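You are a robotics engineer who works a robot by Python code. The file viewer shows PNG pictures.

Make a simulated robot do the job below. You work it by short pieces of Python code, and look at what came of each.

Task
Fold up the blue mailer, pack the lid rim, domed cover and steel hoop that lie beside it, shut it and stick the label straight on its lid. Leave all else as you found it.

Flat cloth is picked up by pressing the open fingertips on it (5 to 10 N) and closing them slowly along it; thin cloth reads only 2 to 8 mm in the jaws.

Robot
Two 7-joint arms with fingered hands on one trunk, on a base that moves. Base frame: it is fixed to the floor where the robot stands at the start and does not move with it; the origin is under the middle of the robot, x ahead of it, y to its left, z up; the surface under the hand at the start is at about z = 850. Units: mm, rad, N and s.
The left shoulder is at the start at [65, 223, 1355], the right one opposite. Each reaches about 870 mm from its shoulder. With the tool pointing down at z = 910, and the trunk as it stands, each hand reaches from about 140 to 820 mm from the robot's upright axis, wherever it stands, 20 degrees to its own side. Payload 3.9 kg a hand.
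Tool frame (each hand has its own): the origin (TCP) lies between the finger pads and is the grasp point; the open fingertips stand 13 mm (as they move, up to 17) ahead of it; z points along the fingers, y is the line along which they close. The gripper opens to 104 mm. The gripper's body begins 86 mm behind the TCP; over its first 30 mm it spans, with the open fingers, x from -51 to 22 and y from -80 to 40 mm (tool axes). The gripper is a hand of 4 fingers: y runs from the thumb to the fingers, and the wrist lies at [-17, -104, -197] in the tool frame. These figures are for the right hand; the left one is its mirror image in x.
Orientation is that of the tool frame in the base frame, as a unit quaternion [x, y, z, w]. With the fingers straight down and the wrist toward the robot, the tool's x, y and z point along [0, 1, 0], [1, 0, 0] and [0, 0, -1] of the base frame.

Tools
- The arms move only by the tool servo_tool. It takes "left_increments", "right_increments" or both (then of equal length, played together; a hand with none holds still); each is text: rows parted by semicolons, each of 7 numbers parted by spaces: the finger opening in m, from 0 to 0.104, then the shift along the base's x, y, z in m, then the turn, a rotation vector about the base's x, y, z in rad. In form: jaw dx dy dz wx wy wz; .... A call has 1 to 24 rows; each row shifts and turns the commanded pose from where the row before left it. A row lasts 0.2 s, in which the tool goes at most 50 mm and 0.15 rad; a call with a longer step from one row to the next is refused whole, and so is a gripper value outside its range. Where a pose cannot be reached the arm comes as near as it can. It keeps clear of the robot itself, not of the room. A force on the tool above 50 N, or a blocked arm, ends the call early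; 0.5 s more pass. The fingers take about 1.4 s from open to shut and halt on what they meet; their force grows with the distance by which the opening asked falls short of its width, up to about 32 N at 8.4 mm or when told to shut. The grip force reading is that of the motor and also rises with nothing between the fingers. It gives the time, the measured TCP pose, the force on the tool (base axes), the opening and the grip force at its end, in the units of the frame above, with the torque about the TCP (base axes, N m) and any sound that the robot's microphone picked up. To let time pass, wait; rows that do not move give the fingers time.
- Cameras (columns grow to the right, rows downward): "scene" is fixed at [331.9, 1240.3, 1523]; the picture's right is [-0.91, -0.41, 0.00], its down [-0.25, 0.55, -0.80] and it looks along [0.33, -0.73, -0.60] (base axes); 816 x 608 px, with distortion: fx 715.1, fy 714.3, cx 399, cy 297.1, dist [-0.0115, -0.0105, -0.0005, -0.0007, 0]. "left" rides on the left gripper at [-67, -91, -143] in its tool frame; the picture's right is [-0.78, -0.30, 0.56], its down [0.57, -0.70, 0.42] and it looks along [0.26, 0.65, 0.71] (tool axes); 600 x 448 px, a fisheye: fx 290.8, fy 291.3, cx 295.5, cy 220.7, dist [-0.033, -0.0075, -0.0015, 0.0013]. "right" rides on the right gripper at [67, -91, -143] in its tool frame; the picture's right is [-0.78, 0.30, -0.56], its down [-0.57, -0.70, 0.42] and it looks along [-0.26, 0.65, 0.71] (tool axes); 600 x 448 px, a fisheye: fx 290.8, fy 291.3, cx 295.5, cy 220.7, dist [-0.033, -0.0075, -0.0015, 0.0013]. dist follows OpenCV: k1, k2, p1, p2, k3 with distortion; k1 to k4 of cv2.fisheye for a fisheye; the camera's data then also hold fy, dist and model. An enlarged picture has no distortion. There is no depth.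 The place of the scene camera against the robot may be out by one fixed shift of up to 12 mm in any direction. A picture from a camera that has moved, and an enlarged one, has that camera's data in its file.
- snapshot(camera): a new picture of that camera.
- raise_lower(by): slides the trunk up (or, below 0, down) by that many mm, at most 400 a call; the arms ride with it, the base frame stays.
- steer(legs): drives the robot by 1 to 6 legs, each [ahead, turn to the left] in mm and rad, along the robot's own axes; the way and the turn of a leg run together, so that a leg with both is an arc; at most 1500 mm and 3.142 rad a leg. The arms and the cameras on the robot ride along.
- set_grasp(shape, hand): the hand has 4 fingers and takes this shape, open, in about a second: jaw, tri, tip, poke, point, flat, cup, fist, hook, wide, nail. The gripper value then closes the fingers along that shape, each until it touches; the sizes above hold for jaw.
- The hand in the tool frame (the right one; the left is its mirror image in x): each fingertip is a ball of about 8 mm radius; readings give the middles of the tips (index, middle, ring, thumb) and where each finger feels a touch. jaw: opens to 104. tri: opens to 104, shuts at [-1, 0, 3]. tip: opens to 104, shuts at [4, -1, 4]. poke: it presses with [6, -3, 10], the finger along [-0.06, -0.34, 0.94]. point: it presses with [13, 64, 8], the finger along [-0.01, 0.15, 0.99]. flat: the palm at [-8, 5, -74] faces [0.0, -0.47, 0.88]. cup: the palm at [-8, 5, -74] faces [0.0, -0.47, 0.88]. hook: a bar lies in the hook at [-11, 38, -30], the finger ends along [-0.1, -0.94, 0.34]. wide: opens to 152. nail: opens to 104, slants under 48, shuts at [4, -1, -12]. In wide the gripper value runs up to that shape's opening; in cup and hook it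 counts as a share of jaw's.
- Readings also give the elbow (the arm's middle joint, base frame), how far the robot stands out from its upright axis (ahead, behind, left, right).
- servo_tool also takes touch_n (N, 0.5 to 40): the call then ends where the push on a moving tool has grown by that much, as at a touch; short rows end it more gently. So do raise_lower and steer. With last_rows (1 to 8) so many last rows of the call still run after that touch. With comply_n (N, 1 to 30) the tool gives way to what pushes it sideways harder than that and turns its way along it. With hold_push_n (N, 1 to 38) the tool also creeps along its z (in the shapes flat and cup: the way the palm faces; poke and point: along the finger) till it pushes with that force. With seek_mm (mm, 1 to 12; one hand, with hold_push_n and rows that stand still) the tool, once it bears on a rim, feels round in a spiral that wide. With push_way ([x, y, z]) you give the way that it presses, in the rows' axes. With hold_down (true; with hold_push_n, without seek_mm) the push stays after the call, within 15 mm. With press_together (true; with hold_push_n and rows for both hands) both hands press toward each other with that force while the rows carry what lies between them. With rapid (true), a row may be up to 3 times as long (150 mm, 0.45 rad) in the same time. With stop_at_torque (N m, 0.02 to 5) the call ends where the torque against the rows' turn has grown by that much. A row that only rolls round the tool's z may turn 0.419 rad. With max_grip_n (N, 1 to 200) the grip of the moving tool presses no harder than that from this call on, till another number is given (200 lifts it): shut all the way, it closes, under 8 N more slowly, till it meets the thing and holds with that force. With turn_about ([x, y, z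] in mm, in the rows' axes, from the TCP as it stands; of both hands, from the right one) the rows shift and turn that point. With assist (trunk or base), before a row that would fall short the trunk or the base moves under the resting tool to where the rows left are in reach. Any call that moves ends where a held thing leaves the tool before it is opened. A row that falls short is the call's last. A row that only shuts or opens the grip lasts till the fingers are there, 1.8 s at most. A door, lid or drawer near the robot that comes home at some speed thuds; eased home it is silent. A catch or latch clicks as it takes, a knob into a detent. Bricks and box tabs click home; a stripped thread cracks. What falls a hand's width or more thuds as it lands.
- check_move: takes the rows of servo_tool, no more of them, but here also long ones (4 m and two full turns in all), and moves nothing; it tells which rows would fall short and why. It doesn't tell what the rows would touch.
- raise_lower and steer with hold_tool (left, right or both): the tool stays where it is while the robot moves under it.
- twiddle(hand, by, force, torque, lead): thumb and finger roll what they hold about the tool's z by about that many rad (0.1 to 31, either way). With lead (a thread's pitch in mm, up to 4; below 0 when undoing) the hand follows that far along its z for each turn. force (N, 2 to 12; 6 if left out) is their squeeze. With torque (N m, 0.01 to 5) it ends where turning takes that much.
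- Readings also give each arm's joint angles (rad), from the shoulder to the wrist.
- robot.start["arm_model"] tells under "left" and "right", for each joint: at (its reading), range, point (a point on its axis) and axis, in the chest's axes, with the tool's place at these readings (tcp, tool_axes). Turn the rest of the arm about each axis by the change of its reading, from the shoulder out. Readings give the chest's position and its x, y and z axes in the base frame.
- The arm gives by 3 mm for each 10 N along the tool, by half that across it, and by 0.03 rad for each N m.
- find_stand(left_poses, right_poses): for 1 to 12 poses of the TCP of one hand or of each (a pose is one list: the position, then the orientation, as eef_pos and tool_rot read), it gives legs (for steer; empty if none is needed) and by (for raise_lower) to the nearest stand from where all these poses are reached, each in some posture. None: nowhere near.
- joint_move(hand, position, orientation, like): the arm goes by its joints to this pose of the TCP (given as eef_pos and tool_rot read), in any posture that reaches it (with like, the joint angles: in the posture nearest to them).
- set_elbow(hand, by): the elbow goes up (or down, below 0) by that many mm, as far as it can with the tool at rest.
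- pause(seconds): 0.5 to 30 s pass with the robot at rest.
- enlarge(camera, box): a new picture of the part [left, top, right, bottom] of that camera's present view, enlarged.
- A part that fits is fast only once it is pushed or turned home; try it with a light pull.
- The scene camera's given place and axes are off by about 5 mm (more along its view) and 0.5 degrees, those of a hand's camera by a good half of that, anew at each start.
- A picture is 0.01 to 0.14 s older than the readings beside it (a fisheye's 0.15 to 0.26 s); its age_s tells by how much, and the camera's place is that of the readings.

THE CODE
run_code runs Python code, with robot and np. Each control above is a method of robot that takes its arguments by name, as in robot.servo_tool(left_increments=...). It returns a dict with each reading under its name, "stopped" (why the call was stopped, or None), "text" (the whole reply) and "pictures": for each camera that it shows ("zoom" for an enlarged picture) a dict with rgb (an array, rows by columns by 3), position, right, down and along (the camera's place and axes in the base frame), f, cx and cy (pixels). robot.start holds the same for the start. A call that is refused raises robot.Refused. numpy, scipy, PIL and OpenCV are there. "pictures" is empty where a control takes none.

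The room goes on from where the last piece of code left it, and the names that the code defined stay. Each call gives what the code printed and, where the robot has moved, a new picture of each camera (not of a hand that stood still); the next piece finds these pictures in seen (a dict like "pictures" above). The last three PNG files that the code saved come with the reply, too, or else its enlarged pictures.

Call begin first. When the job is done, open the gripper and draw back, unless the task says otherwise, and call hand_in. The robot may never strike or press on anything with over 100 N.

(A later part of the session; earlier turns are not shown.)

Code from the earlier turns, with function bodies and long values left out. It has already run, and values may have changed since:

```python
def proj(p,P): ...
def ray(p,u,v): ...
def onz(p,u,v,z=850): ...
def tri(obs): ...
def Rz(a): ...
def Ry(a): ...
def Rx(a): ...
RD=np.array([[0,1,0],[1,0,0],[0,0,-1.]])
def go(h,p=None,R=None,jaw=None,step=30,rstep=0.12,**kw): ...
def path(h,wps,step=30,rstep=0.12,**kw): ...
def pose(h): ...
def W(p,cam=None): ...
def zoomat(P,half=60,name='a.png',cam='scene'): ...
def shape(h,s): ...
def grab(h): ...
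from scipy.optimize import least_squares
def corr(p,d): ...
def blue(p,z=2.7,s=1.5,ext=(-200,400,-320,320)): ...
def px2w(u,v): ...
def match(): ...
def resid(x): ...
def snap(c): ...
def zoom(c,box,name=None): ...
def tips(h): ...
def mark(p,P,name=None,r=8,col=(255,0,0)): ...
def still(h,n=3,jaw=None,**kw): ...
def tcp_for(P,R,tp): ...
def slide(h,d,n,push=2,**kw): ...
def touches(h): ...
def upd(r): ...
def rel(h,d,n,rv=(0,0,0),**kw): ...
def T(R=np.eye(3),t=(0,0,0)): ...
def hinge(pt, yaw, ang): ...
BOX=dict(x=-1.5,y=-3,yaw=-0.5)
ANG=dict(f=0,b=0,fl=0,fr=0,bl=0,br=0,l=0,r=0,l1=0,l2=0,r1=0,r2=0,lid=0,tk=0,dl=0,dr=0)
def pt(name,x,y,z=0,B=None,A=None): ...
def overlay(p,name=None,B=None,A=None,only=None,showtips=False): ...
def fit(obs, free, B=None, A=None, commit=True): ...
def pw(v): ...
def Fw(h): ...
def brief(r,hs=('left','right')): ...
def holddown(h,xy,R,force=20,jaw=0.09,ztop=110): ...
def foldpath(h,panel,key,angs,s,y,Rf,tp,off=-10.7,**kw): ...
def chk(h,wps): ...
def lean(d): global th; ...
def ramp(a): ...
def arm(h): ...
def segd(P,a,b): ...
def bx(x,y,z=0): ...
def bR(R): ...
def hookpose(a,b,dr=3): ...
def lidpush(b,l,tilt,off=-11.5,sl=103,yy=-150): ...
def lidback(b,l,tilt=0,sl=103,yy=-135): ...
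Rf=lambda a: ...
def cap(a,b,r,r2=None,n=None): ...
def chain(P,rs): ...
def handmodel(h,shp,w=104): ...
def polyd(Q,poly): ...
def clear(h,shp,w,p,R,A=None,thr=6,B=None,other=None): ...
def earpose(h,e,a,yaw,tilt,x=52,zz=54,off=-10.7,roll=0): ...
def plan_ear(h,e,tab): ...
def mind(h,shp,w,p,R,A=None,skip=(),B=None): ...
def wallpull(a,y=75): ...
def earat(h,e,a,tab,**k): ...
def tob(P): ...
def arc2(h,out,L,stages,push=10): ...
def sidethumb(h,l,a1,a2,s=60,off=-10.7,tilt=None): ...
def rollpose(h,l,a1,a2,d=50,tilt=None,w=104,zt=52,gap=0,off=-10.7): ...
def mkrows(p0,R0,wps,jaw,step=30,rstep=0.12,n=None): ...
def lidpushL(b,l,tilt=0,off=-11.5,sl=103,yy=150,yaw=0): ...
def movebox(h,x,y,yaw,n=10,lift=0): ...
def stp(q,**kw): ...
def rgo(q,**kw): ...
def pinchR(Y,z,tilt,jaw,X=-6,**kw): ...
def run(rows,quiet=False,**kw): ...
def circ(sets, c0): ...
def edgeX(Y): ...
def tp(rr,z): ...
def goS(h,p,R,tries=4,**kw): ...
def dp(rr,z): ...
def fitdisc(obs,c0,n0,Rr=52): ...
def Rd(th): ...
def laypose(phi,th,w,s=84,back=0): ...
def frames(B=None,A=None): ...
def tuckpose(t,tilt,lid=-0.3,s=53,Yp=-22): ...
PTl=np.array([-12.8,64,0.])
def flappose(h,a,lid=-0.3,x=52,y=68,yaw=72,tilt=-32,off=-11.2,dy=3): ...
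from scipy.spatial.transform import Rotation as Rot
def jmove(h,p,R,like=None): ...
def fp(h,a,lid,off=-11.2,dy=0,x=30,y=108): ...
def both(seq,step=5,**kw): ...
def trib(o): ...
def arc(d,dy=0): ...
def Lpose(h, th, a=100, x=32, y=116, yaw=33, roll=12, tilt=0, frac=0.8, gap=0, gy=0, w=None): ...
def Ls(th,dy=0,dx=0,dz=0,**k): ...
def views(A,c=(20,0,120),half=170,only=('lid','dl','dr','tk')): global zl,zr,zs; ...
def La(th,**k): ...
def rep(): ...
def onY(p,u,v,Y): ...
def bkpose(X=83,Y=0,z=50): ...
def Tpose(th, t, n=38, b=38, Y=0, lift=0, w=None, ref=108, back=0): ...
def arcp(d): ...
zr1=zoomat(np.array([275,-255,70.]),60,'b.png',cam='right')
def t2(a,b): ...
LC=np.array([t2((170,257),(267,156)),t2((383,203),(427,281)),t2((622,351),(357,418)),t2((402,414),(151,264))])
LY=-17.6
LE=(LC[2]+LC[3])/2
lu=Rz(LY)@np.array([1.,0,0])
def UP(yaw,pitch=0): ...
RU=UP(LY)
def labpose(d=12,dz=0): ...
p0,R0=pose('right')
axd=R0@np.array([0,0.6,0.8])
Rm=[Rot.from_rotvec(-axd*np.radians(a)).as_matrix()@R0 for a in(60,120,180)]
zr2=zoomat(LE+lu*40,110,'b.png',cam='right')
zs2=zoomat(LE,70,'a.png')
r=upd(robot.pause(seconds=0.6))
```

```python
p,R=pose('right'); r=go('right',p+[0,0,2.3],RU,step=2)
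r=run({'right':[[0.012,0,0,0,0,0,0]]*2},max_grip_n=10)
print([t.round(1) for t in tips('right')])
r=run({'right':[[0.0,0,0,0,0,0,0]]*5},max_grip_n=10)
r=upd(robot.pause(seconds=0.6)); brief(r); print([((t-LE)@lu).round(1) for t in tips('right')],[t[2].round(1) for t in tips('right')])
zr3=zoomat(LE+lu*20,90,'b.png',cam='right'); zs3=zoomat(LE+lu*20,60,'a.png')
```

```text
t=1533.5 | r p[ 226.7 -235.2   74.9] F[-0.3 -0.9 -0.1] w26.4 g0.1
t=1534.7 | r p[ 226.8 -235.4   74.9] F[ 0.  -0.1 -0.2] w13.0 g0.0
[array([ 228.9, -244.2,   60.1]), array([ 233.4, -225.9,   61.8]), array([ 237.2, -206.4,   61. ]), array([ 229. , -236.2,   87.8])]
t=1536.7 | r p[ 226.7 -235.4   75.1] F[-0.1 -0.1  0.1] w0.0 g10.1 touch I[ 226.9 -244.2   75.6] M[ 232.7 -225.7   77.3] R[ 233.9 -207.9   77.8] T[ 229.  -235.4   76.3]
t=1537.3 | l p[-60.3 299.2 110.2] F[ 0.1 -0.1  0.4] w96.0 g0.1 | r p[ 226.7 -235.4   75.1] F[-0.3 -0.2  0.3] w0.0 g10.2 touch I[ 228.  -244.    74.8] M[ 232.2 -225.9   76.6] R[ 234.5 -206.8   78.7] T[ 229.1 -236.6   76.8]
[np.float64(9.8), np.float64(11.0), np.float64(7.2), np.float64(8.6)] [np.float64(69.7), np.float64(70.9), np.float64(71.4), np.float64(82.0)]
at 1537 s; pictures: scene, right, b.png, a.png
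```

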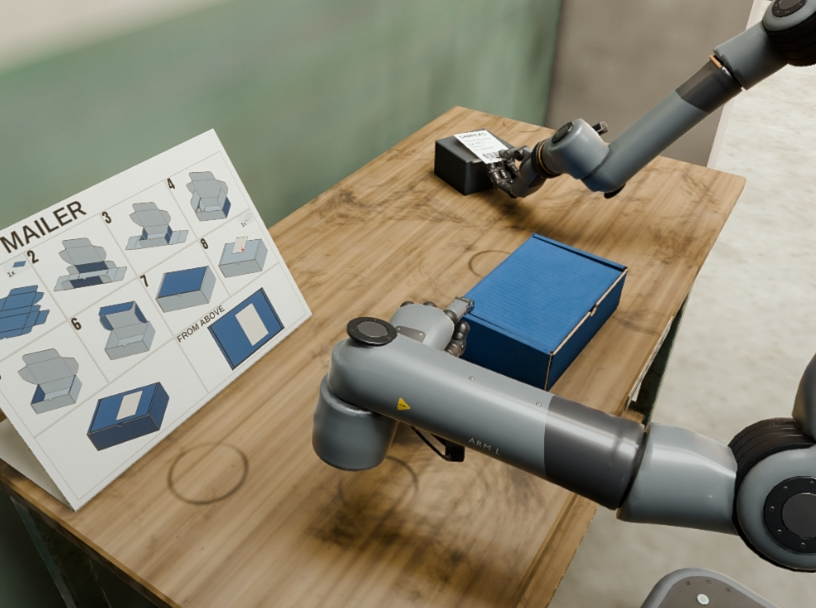

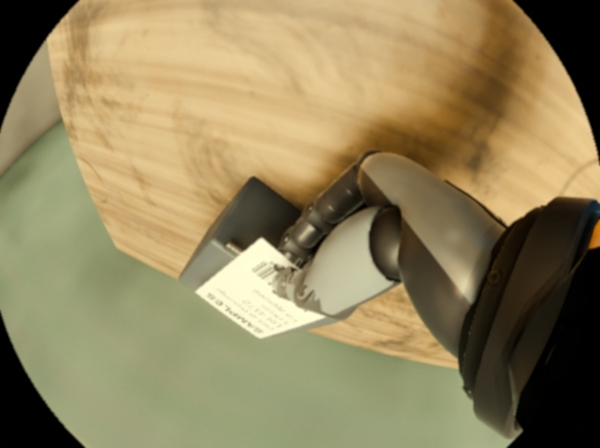

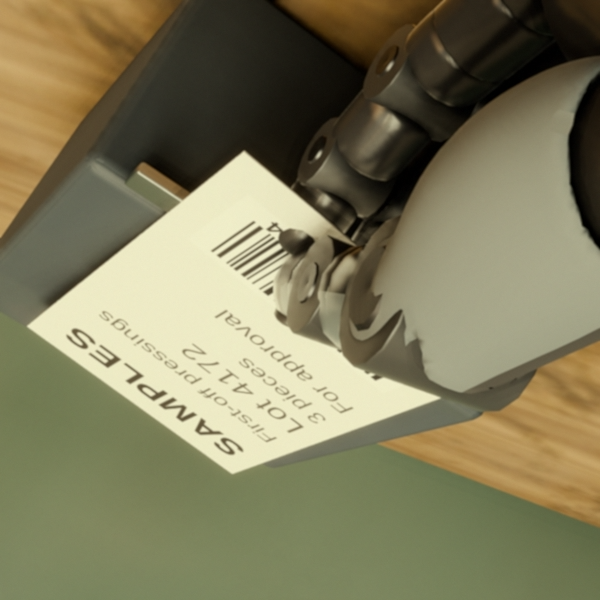

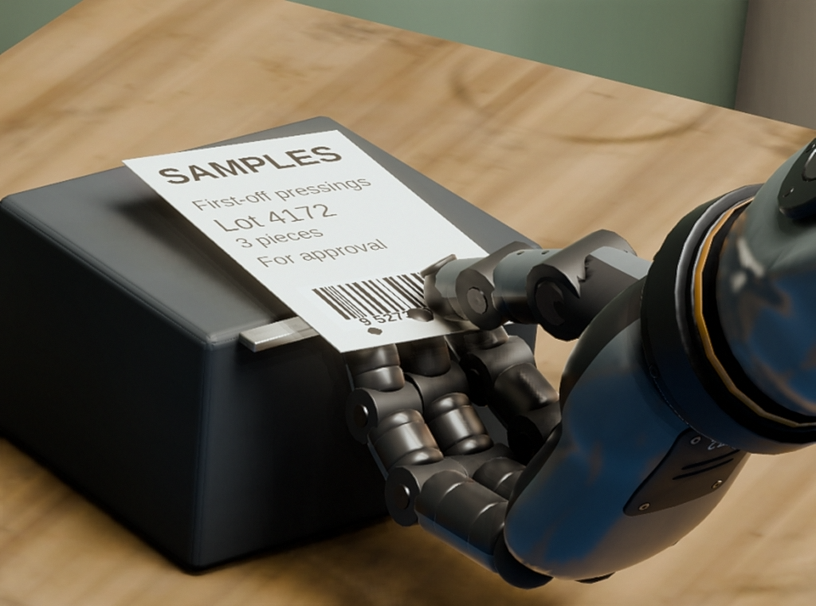

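```python
p,R=pose('right')
r=path('right',[(p+[0,0,25]-lu*8,R),(p+[0,0,70]-lu*70,R)],step=8,max_grip_n=7)
r=upd(robot.pause(seconds=0.6)); brief(r)
p,R=pose('right')
zr3=zoomat(p+lu*50,90,'b.png',cam='right'); zs3=zoomat(p+lu*45,60,'a.png')
```

```text
t=1540.5 | r p[ 160.8 -215.   144.8] F[1.3 0.8 0.4] w0.0 g7.0 touch I[ 161.  -223.9  145. ] M[ 166.7 -205.2  146.5] R[ 168.8 -187.7  149.3] T[ 164.  -216.2  146.7]
t=1541.1 | l p[-60.3 299.2 110.2] F[ 0.2  0.3 -0.1] w96.0 g0.1 | r p[ 161.1 -214.9  144.6] F[0.2 0.2 0.2] w0.0 g6.6 touch I[ 162.  -222.4  144.8] M[ 166.9 -206.   146.1] R[ 169.6 -187.   149. ] T[ 163.5 -215.7  146.7]
at 1541 s; pictures: scene, right, b.png, a.png
```

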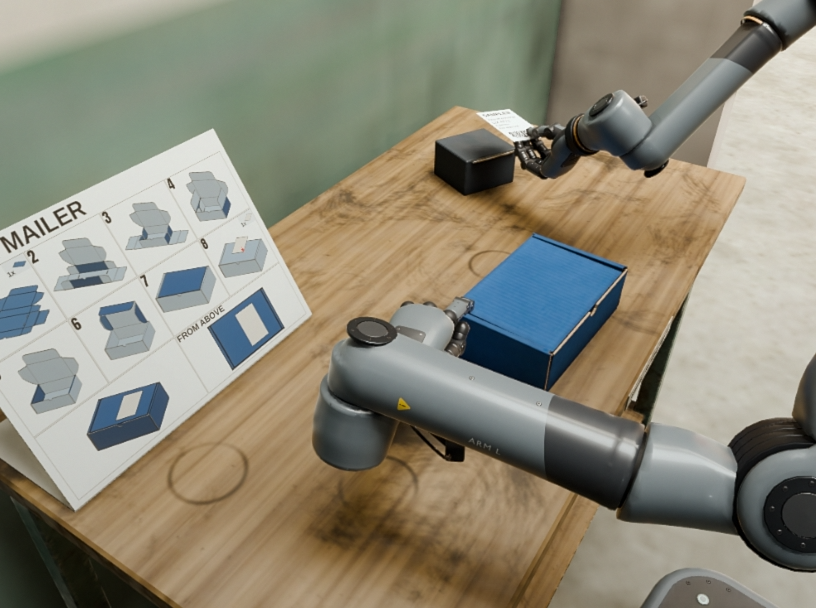

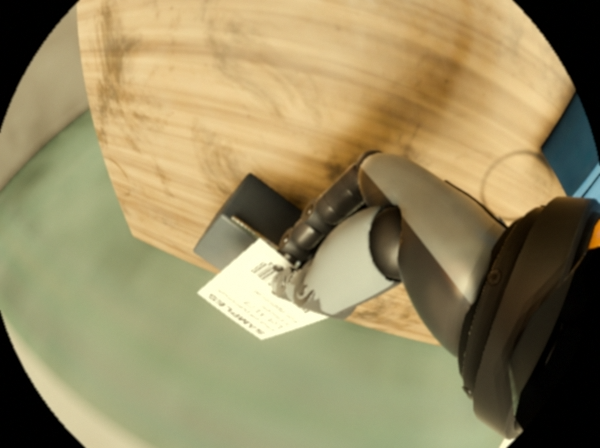

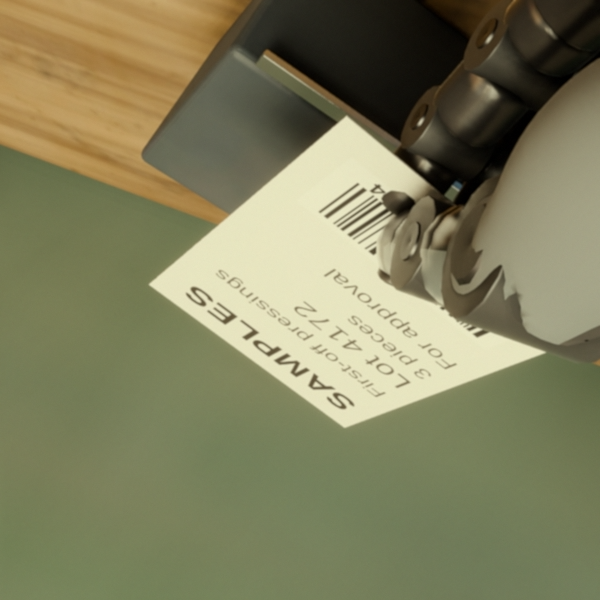

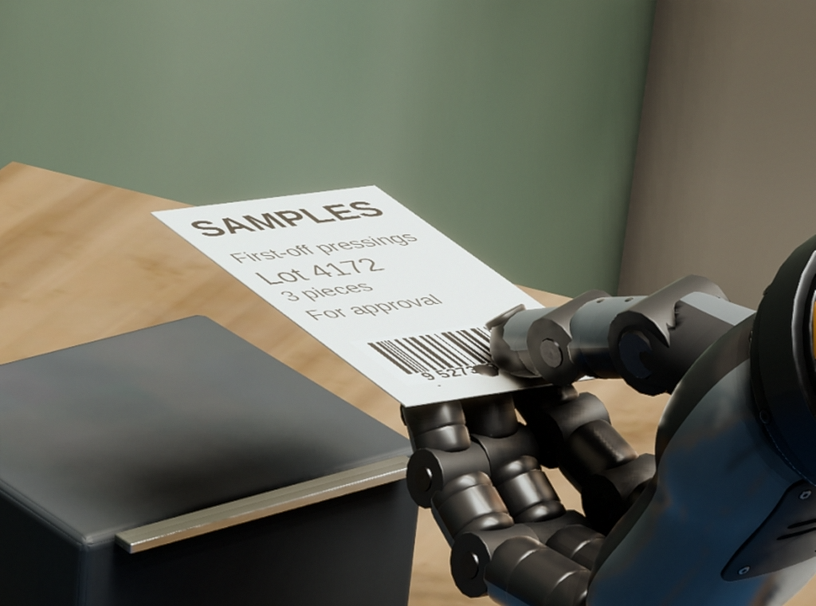

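```python
LP=np.array([[57,38,0],[57,-38,0],[-57,-38,0],[-57,38,0.]])*[1.002,1.003,1] # FL(far-left), FR(far-right), NR, NL
def fitlab(obs,T0):
    def f(x):
        Rq=Rot.from_rotvec(x[3:]).as_matrix()@T0[1]; o=[]
        for pc,uv,i in obs:
            P=T0[0]+x[:3]+Rq@LP[i]; d=np.cross(P-pc['position'],ray(pc,*uv)); o+=list(d)
        return np.array(o)
    s=least_squares(f,np.zeros(6)); Rq=Rot.from_rotvec(s.x[3:]).as_matrix()@T0[1]
    print('res',np.linalg.norm(s.fun.reshape(-1,3),axis=1).round(1)); return T0[0]+s.x[:3],Rq
p,R=pose('right')
c,Q=fitlab([(zr3,(346,116),2),(zr3,(149,285),1),(zr3,(346,428),0),(zs3,(152,212),0),(zs3,(373,185),1),(zs3,(406,407),3),(zs3,(591,379),2)],(p+lu*50,Rz(LY)))
print(c,Rot.from_matrix(Q).as_euler('ZYX',degrees=True))
LT=(R.T@(c-p),R.T@Q); print(LT)
c2,Q2=fitlab([(zr3,(346,116),2),(zr3,(149,285),1),(zr3,(346,428),0)],(c,Q)); print(c2,Rot.from_matrix(Q2).as_euler('ZYX',degrees=True))
zs4=zoomat(bx(0,0,77),110,'a.png')
```

```text
res [2.1 0.9 0.8 3.8 2.4 3.4 8.2]
[ 209.7 -222.1  149.8] [-18.8  -5.9   6.9]
(array([-7.7, -5.2, 48.5]), array([[ 0. , -1. ,  0.1],
       [-0.1, -0.1, -1. ],
       [ 1. ,  0. , -0.1]]))
res [0. 0. 0.]
[ 208.7 -222.1  151.4] [-18.3  -4.9   6.1]
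at 1541 s; pictures: a.png
```

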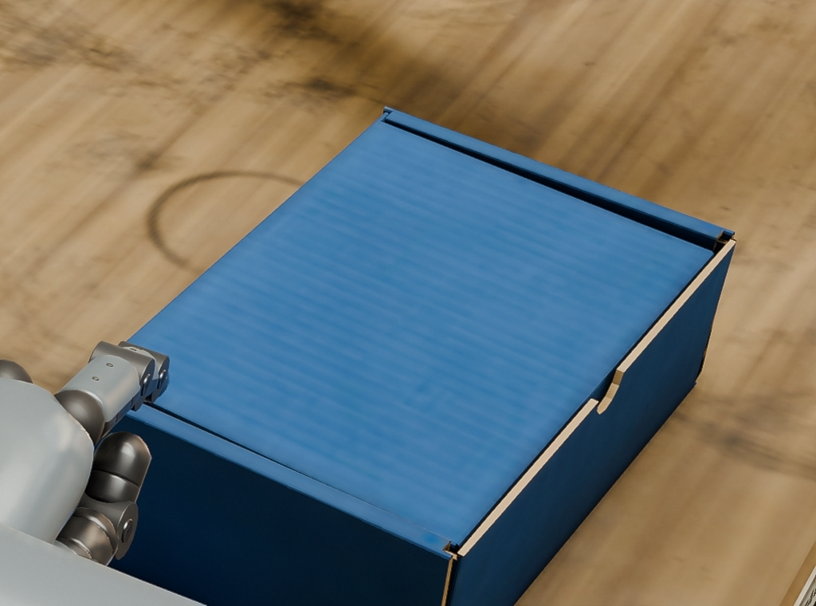

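```python
c,Q=fitlab([(zr3,(346,116),2),(zr3,(149,285),1),(zr3,(346,428),0),(zs3,(152,212),0),(zs3,(373,185),1),(zs3,(406,407),3)],(p+lu*50,Rz(LY)))
LT=(R.T@(c-p),R.T@Q); print(c,Rot.from_matrix(Q).as_euler('ZYX',degrees=True))
for n,uv,z in[('lidBR',(382,121),78),('lidFR',(716,252),75),('lidFL',(455,545),75),('BR',(385,108),76.5),('FR',(734,234),76.5),('FL',(451,558),76.5),('notchL',(594,401),77),('notchR',(620,372),77)]: print(n,tob(onz(zs4,*uv,z)).round(1))
ANG.update(lid=88.2,tk=88,dl=90,dr=90)
def place(dz=0,pitch=20,X=55,Y=-19.8,dyaw=0,roll=0):
    Qt=bR(Rz(dyaw)@Ry(pitch)@Rx(roll)); far=bx(X,Y,78.6+dz); ct=far-Qt@np.array([57,0,0.])
    Rh=Qt@LT[1].T; return ct-Rh@LT[0],Rh
for pit in(14,17,20):
    pp,RR=place(0,pit); print(pit,tob(pp),clear('right','jaw',0,pp,RR,thr=12),'|',clear('right','jaw',12,pp,RR,thr=12))
RPL=bR(Rz(-80)@Ry(-10)@RD)
def prs(X,Y,z): return tcp_for(bx(X,Y,z),RPL,PTl),RPL
print(clear('left','point',0,*prs(48,-20,89),thr=15,other=('right','jaw',0,*place(0,18))))
chk('right',[(np.array([40,-100,200.]),UP(-5,12)),place(40,18),place(0,18)])
chk('left',[(pose('left')[0]+[0,0,60],pose('left')[1]),prs(48,60,160),prs(48,-20,89),prs(-50,-50,85)])
```

```text
res [0.9 0.5 1.  1.1 1.1 0.8]
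[ 205.8 -221.8  151.7] [-18.4  -4.8   5.6]
lidBR [  69.7 -107.7   78. ]
lidFR [ -79.4 -105.3   75. ]
lidFL [-77.4 113.2  75. ]
BR [  74.6 -119.9   76.5]
FR [ -80.8 -119.2   76.5]
FL [-79.9 121.6  76.5]
notchL [-82.2  13.8  77. ]
notchR [-82.5  -7.9  77. ]
14 [-44.7 -27.6 100.8] I-f -9, I-lid -6, I-tk -4, M-f -9, M-lid -8, M-tk -5, R-f -2, R-lid -6, R-tk -5 | I-f -9, I-lid -9, I-tk -6, M-f -9, M-lid -9, M-tk -8, R-f -4, R-lid -9, R-tk -7
17 [-43.4 -27.6 106. ] I-f -2, I-lid 1, I-tk 2, M-f -4, M-lid -1, M-tk 1, R-f 1, R-lid -0, R-tk 1 | I-f -4, I-lid -2, I-tk 1, M-f -6, M-lid -4, M-tk -1, R-f 1, R-lid -3, R-tk -1
20 [-41.9 -27.6 111.1] I-f 4, I-lid 7, I-tk 9, M-f 3, M-lid 6, M-tk 7, R-f 6, R-lid 6, R-tk 8 | I-f 3, I-lid 5, I-tk 7, M-f 1, M-lid 3, M-tk 6, R-f 5, R-lid 4, R-tk 6
I-lid 1
every row is in reach
right fingertips at the last pose, as now bent (base frame): [[448.0, 373.0, 953.0], [451.0, 391.0, 952.0], [451.0, 411.0, 953.0], [452.0, 381.0, 965.0]]
every row is in reach
left fingertips at the last pose, as now bent (base frame): [[436.0, 363.0, 935.0], [463.0, 440.0, 978.0], [482.0, 443.0, 982.0], [432.0, 399.0, 955.0]]
at 1541 s; pictures: scene
```

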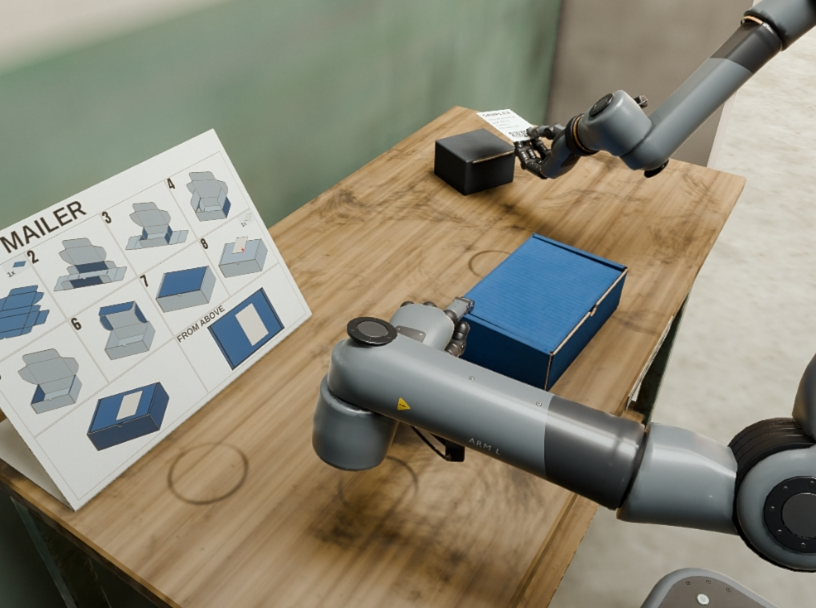

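```python
r=path('right',[(np.array([40,-100,200.]),UP(-5,12)),place(70,23),place(20,23)],step=20,rstep=0.08)
r=path('left',[(pose('left')[0]+[0,0,60],pose('left')[1]),prs(48,90,150)],step=20)
r=upd(robot.pause(seconds=0.8)); brief(r); print(arm('right'),r['right_joint angles'],arm('left'))
zs5=zoomat(bx(0,0,85),110,'a.png'); zr5=zoomat(bx(10,-30,85),120,'b.png',cam='right'); zl5=zoomat(bx(0,0,85),110,'c.png',cam='left')
```

```text
t=1545.9 | r p[-85.3  34.5 136.8] F[-0.5 -0.1 -1. ] w0.0 g7.0 touch I[-81.   27.2 136.1] M[-82.9  45.7 135.6] R[-88.2  62.6 137.8] T[-82.1  35.7 136.1]
t=1548.0 | l p[-13.2 223.3 139.5] F[ 0.5  0.3 -0.4] w96.0 g0.1
t=1548.8 | l p[-12.8 225.  138.7] F[ 0.1 -0.2  0.1] w96.0 g0.0 | r p[-84.9  34.5 138.3] F[0.1 0.  0.1] w0.0 g6.2 touch I[-80.   27.4 137.3] M[-81.9  45.1 138.3] R[-89.   63.2 138.8] T[-81.8  35.2 137.7]
(array([-213.3,   48.6,  320.6]), array([-159.4, -271.1,  454.6])) [1.384, 0.492, -1.84, 2.098, 0.728, -1.354, -1.169] (array([-31.5, 361. , 315. ]), array([-383.1,  390.5,  273.9]))
at 1549 s; pictures: scene, right, left, a.png, b.png, c.png
```

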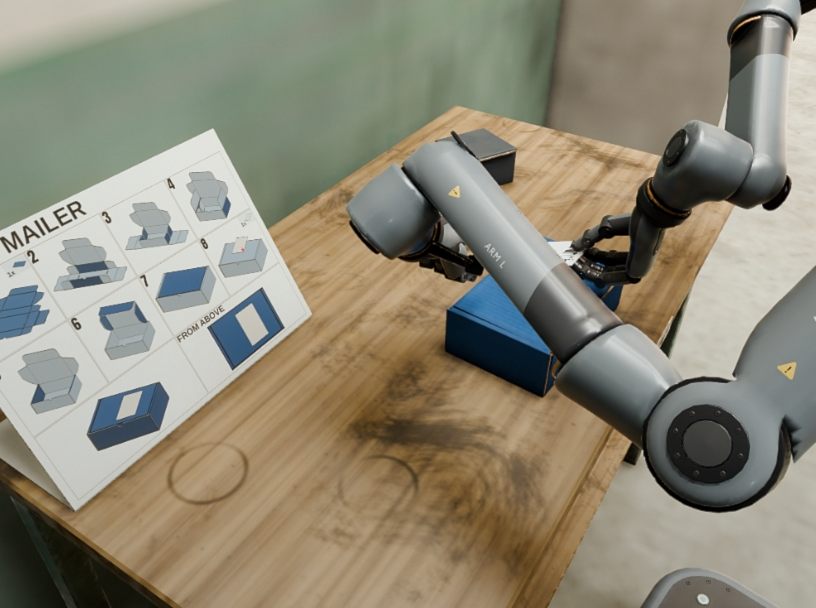

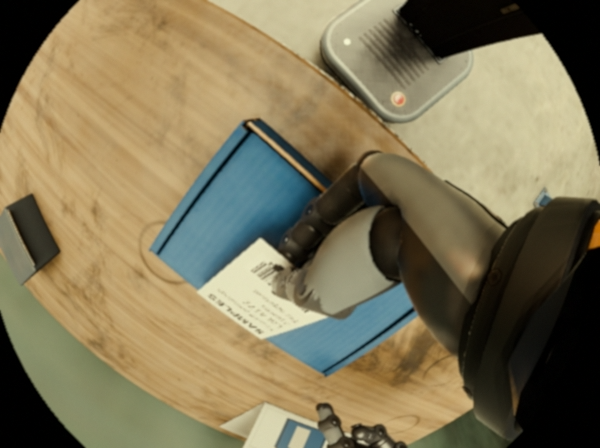

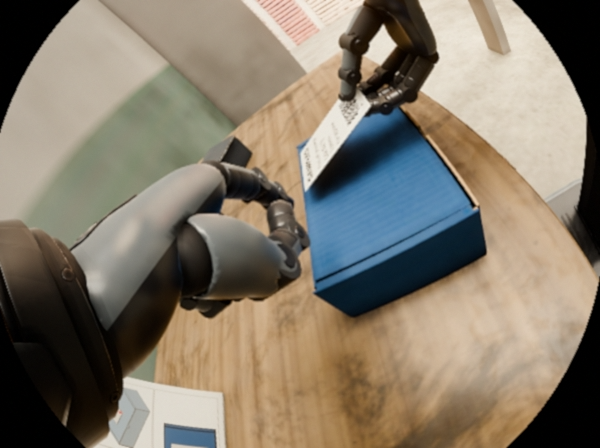

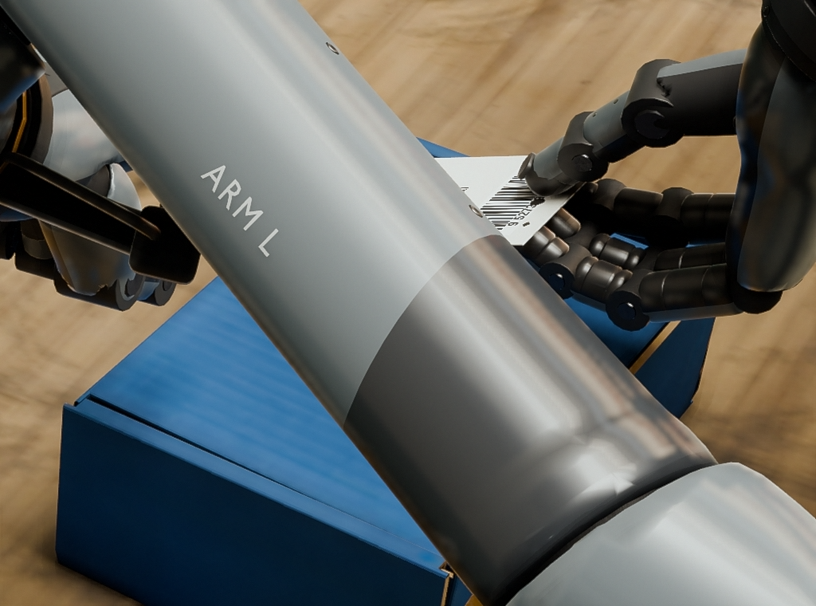

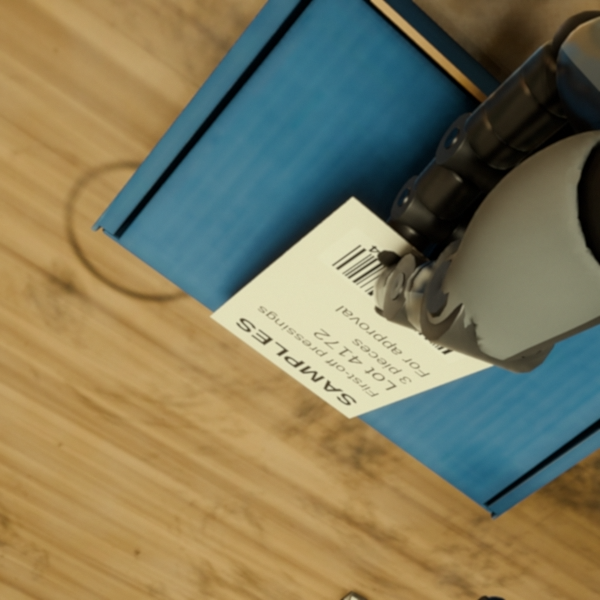

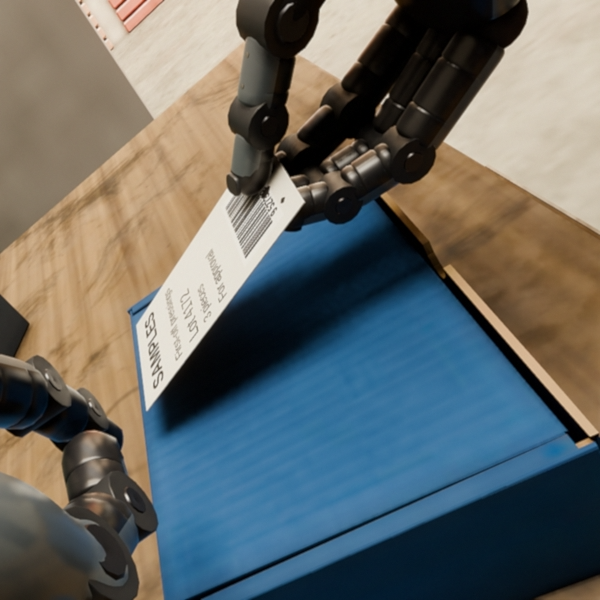

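```python
zl6=zoomat(bx(0,120,77),110,'c.png',cam='left'); zr6=zoomat(bx(0,-120,77),100,'b.png',cam='right')
p,R=pose('right')
c,Q=fitlab([(zr5,(353,197),2),(zr5,(211,316),1),(zr5,(351,418),0),(zl5,(147,410),0),(zl5,(135,323),1),(zl5,(305,201),3)],(p+R@LT[0],R@LT[1]))
print('label',tob(c),Rot.from_matrix(Rz(-BOX['yaw'])@Q).as_euler('ZYX',degrees=True),[tob(c+Q@x).round(1) for x in LP])
print('pred',tob(p+R@LT[0]),Rot.from_matrix(Rz(-BOX['yaw'])@R@LT[1]).as_euler('ZYX',degrees=True))
print('BR',trib([(zr5,94,229),(zl5,128,311)]),tob(onz(zr5,94,229,76.5)),tob(onz(zl5,128,311,76.5)),'BL',tob(onz(zr5,493,518,76.5)))
```

```text
res [0.5 0.9 0.8 0.6 1.  1.3]
label [  5.1 -17.9 119.6] [-0.5 22.6 -0.1] [array([58.1, 19.7, 97.5]), array([ 57.5, -56.5,  97.7]), array([-47.9, -55.6, 141.6]), array([-47.3,  20.6, 141.5])]
pred [  3.1 -20.3 123.1] [ 0.2 22.9  0.1]
BR (array([  74.8, -116.6,   76.4]), array([0.4, 0.4])) [  74.1 -116.5   76.5] [  75.1 -116.9   76.5] BL [ 75.9 127.7  76.5]
at 1549 s; pictures: c.png, b.png
```

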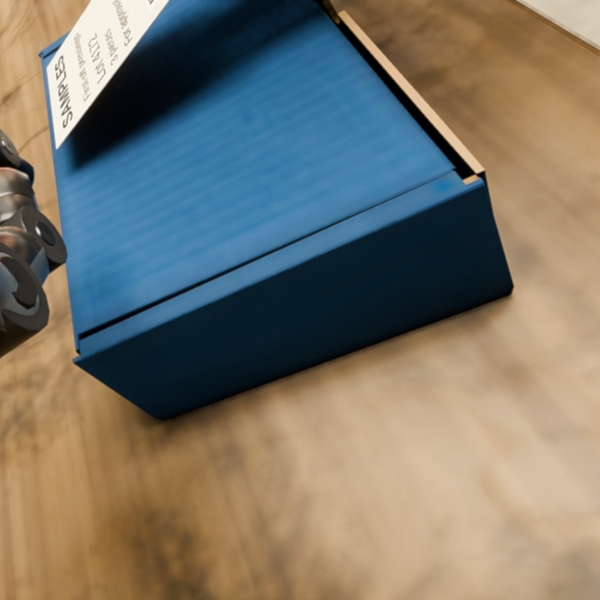

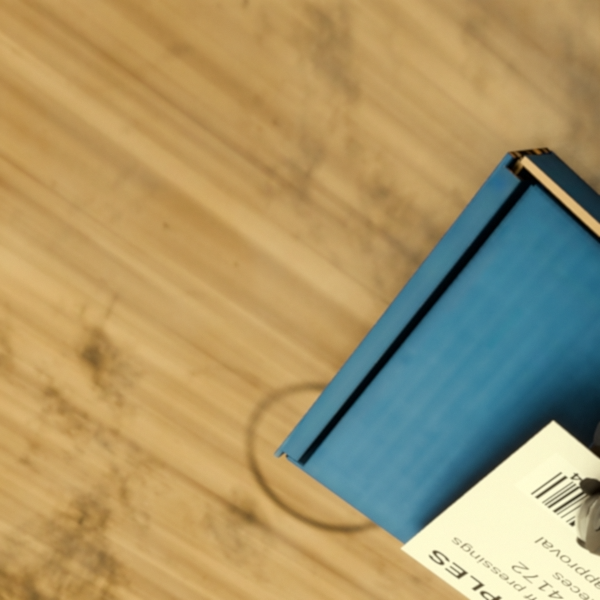

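```python
print('BL',trib([(zr5,493,518),(zl6,73,360)]),tob(onz(zl6,73,360,76.5)))
print('FL',tob(onz(zl6,484,180,76.5)),'FR',tob(onz(zr6,508,154,76.5)),'BR',tob(onz(zr6,276,453,76.5)))
print('lid BR',tob(onz(zr6,305,465,78)),'lid BL',tob(onz(zl6,79,335,78)),tob(onz(zr5,485,504,78)),'lid FR',tob(onz(zr6,534,183,75)),'lid FL',tob(onz(zl6,455,169,75)))
print('notch L',tob(onz(zl6,343,13,77)))
```

```text
BL (array([ 73.6, 125.1,  79.3]), array([0.2, 0.2])) [ 75.5 123.1  76.5]
FL [-80.  123.7  76.5] FR [ -81.1 -117.3   76.5] BR [  73.5 -117.2   76.5]
lid BR [  68.6 -105.4   78. ] lid BL [ 70.3 114.   78. ] [ 70.2 116.2  78. ] lid FR [ -79.5 -105.3   75. ] lid FL [-76.1 114.4  75. ]
notch L [-81.   17.5  77. ]
at 1549 s; pictures: none, as the robot has not moved
```

```python
LT=(R.T@(c-p),R.T@Q)
cc=bx(-3,3.5); BOX['x'],BOX['y']=cc[0],cc[1]; BOX['yaw']-=0.1; Rb0=bR(np.eye(3))
print(clear('right','jaw',12,*place(0,23,56.5,-19.6),thr=15))
r=path('right',[place(8,23,56.5,-19.6),place(1,23,56.5,-19.6)],step=3)
r=upd(robot.pause(seconds=0.8)); brief(r)
zr5=zoomat(bx(10,-30,85),120,'b.png',cam='right'); zl5=zoomat(bx(10,-10,85),80,'c.png',cam='left')
p,R=pose('right'); c,Q=p+R@LT[0],R@LT[1]
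print([tob(c+Q@x).round(1) for x in LP]); print([np.round(proj(zr5,c+Q@x)) for x in LP],[np.round(proj(zl5,c+Q@x)) for x in LP])
```

```text
I-f 14, M-f 12, M-lid 14, R-f 14, R-lid 15
t=1550.5 | r p[-90.   35.8 119. ] F[-1.  -0.3 -0.1] w0.0 g6.8 touch I[-86.7  28.2 118.9] M[-87.1  47.1 117.9] R[-92.6  64.7 120.3] T[-87.4  35.9 119.2]
t=1551.3 | l p[-12.8 224.8 138.6] F[-0.   0.1 -0.3] w96.0 g0.1 | r p[-89.8  35.6 119.1] F[ 0.2 -0.1 -0.3] w0.0 g7.1 touch I[-86.   27.5 118.5] M[-87.8  47.6 118.1] R[-92.8  64.4 120.3] T[-86.4  36.4 118.7]
[array([56.1, 18. , 78.2]), array([ 55.8, -58.3,  78.3]), array([-49.6, -57.7, 122.4]), array([-49.2,  18.5, 122.3])]
[array([363., 371.]), array([228., 274.]), array([366., 159.]), array([543., 305.])] [array([176., 467.]), array([154., 336.]), array([349.,  60.]), array([421., 168.])]
at 1551 s; pictures: scene, right, b.png, c.png
```

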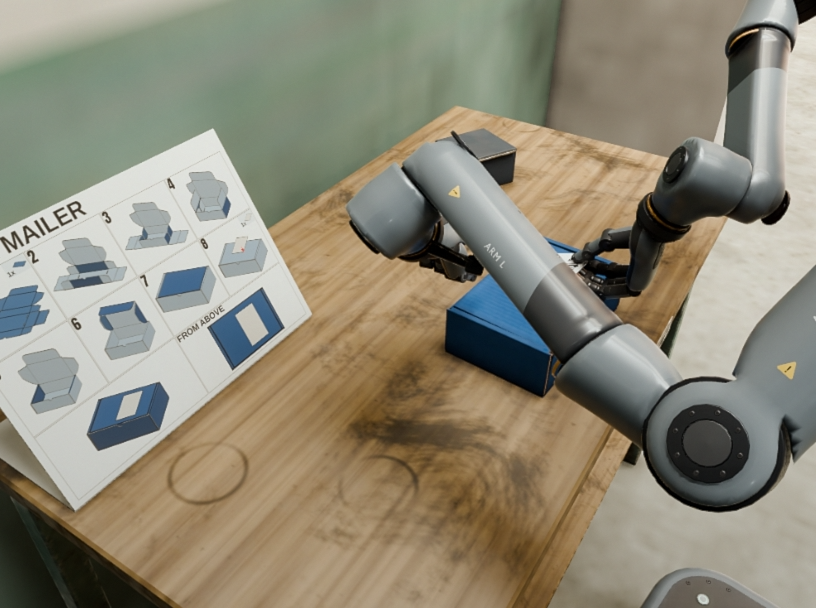

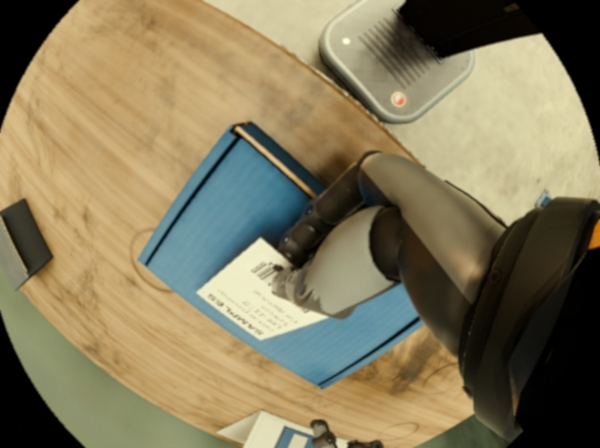

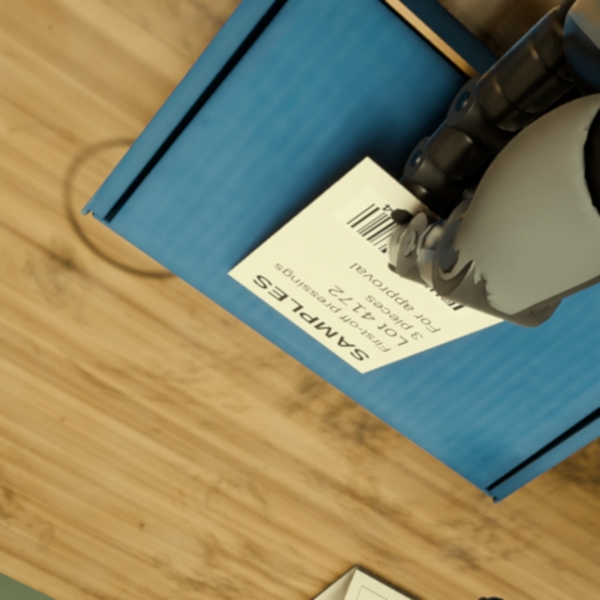

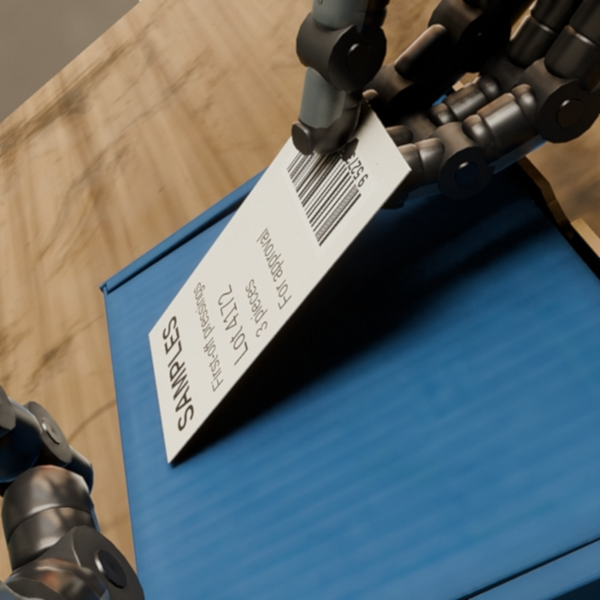

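```python
z=78.5
print('R cam: label',tob(onz(zr5,228,274,z)),tob(onz(zr5,363,373,z)),'lid',tob(onz(zr5,107,224,78)),tob(onz(zr5,487,493,78)),'box',tob(onz(zr5,83,211,76.5)),tob(onz(zr5,496,503,76.5)))
print('L cam: label',tob(onz(zl5,149,335,z)),tob(onz(zl5,169,464,z)),'lid',tob(onz(zl5,107,293,78)),tob(onz(zl5,141,600,78)),'box',tob(onz(zl5,100,288,76.5)))
print(trib([(zr5,228,274),(zl5,149,335)]),trib([(zr5,363,373),(zl5,169,464)]))
for pit in(17,19,21): print(pit,clear('right','jaw',12,*place(0,pit,56.5,-19.6),thr=12))
```

```text
R cam: label [ 55.7 -58.1  78.5] [56.9 18.5 78.5] lid [  71.7 -109.7   78. ] [ 73.5 113.5  78. ] box [  74.8 -120.6   76.5] [ 77.  123.4  76.5]
L cam: label [ 57.7 -60.4  78.5] [58.3 14.8 78.5] lid [  74.5 -109.4   78. ] [75.5 63.9 78. ] box [  78.6 -119.9   76.5]
(array([ 56.4, -58.2,  79.1]), array([0.9, 0.9])) (array([56.5, 17.8, 80.2]), array([0.9, 0.9]))
17 I-f -1, I-lid 2, I-tk 4, M-f -2, M-lid 0, M-tk 3, R-f 2, R-lid 1, R-tk 3
19 I-f 4, I-lid 6, I-tk 9, M-f 3, M-lid 5, M-tk 7, R-f 5, R-lid 6, R-tk 8
21 I-f 9, I-lid 11, M-f 7, M-lid 9, M-tk 12, R-f 10, R-lid 10
at 1551 s; pictures: none, as the robot has not moved
```

```python
r=path('right',[place(3,23,56.5,-19.6),place(3,20,56.5,-17.6,0.3),place(0.3,20,56.5,-17.6,0.3)],step=3,rstep=0.03)
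r=path('left',[prs(50,-18,130),prs(50,-18,100)],step=15)
r=upd(robot.pause(seconds=0.8)); brief(r); rep()
zr5=zoomat(bx(10,-30,85),120,'b.png',cam='right'); zl5=zoomat(bx(10,-20,85),130,'c.png',cam='left')
p,R=pose('right'); c,Q=p+R@LT[0],R@LT[1]
print([tob(c+Q@x).round(1) for x in LP]); print([np.round(proj(zr5,c+Q@x)) for x in LP],[np.round(proj(zl5,c+Q@x)) for x in LP])
```

```text
t=1552.7 | r p[-92.1  37.8 115.1] F[ 0.7 -1.   0. ] w0.0 g7.4 touch I[-88.   30.5 114.1] M[-89.2  49.8 114.4] R[-96.   66.6 117.4] T[-89.7  38.  115.1]
t=1555.1 | l p[ -1.6 118.6  86.7] F[ 0.8 -0.1  0.2] w96.0 g0.0
t=1555.9 | l p[ -1.6 118.8  87.2] F[ 0.1 -0.2 -0.1] w96.0 g0.0 | r p[-92.2  37.7 115.3] F[ 0.  -0.1  0.2] w0.0 g7.4 touch I[-88.   30.3 114.1] M[-89.8  48.8 114.5] R[-96.2  66.6 117. ] T[-88.6  37.8 115.1]
left [array([ 51., -17.,  98.]), array([ 61.,  63., 141.]), array([ 79.,  70., 146.]), array([ 40.,  18., 118.])] touch []
right [array([-42., -35., 109.]), array([-42., -17., 109.]), array([-47.,   1., 110.]), array([-38., -27., 122.])] touch [array([-40., -36., 114.]), array([-40., -17., 114.]), array([-45.,   1., 117.]), array([-40., -28., 115.])]
[array([54.8, 21.5, 78.1]), array([ 55.4, -54.7,  78.2]), array([-51.5, -55.5, 118.3]), array([-52.1,  20.7, 118.2])]
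[array([370., 373.]), array([236., 275.]), array([377., 160.]), array([553., 307.])] [array([190., 469.]), array([178., 337.]), array([351., 112.]), array([438., 218.])]
at 1556 s; pictures: scene, right, left, b.png, c.png
```

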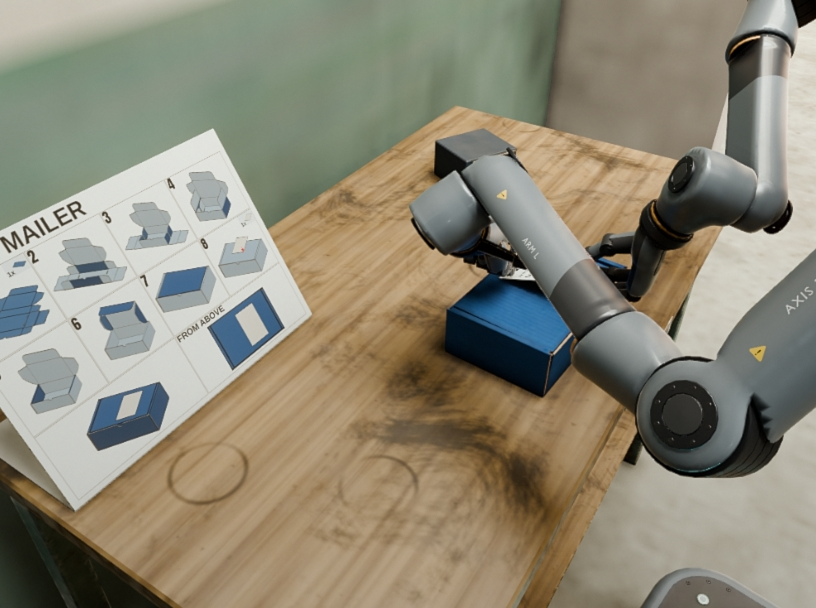

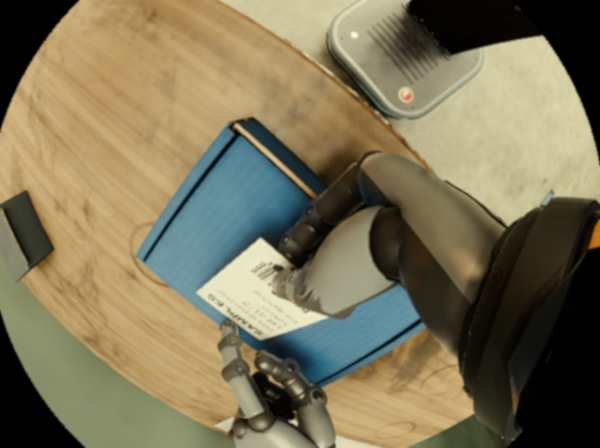

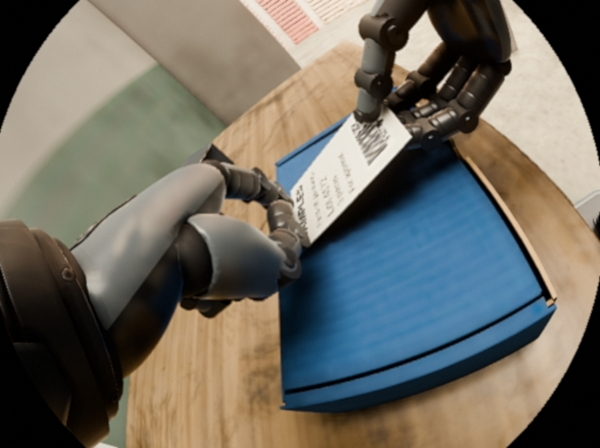

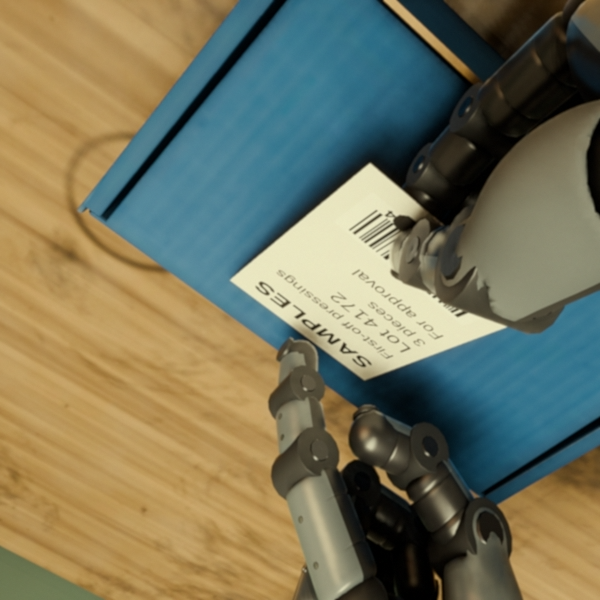

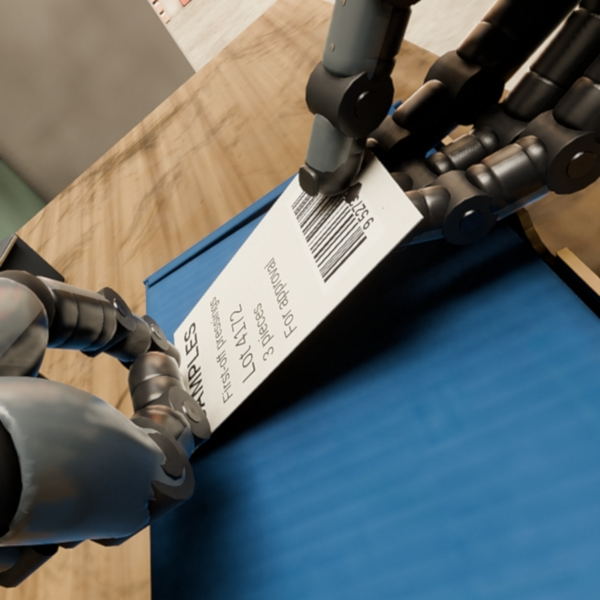

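```python
print('R cam: label',tob(onz(zr5,231,281,z)),tob(onz(zr5,366,380,z)),'lid',tob(onz(zr5,104,220,78)),'back edge pts',tob(onz(zr5,270,343,78)),tob(onz(zr5,340,394,78)),'box',tob(onz(zr5,79,208,76.5)))
print('L cam: label',tob(onz(zl5,174,335,z)),'box',tob(onz(zl5,144,280,76.5)))
c,Q=fitlab([(zr5,(371,162),2),(zr5,(231,281),1),(zr5,(366,380),0),(zl5,(174,335),1),(zl5,(423,217),3)],(c,Q))
print('label',tob(c),Rot.from_matrix(Rz(-BOX['yaw'])@Q).as_euler('ZYX',degrees=True),[tob(c+Q@x).round(1) for x in LP])
```

```text
R cam: label [ 59.4 -54.2  78.5] [59.1 22.7 78.5] lid [  74.2 -110.5   78. ] back edge pts [ 75.6 -21.3  78. ] [75.9 20.5 78. ] box [  78.6 -121.5   76.5]
L cam: label [ 57.5 -57.3  78.5] box [  77.2 -124.2   76.5]
res [0.4 0.8 0.3 0.8 0.8]
label [  3.6 -17.5 100.2] [ 0.6 20.3  1. ] [array([57. , 21.2, 81. ]), array([ 57.3, -55. ,  79.8]), array([-49.8, -56.1, 119.4]), array([-50.2,  20.1, 120.6])]
at 1556 s; pictures: none, as the robot has not moved
```

```python
p,R=pose('right')
r=go('right',p+Rb0@np.array([0,-3,-0.7]),R,step=1.5)
r=upd(robot.pause(seconds=0.8)); brief(r)
zr5=zoomat(bx(10,-30,85),120,'b.png',cam='right'); zl5=zoomat(bx(10,-20,85),130,'c.png',cam='left')
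p1,R1=pose('right'); print(tob(p1)-tob(p),Rot.from_matrix(R1@R.T).as_rotvec(degrees=True))
```

```text
t=1556.7 | r p[-91.4  36.7 114.6] F[ 0.7  0.4 -0.7] w0.0 g6.9 touch I[-87.7  28.8 113.7] M[-88.7  48.8 113.7] R[-94.9  66.1 116.5] T[-88.5  36.5 114.1]
t=1557.5 | l p[ -1.6 118.8  87.2] F[0.3 0.1 0.1] w96.0 g0.1 | r p[-91.4  36.8 114.6] F[ 0.1 -0.   0.1] w0.0 g7.5 touch I[-87.6  29.4 114.7] M[-88.3  48.6 114. ] R[-94.9  65.2 116. ] T[-88.1  37.7 114.4]
[ 0.7 -1.  -0.7] [0. 0. 0.]
at 1558 s; pictures: scene, b.png, c.png
```

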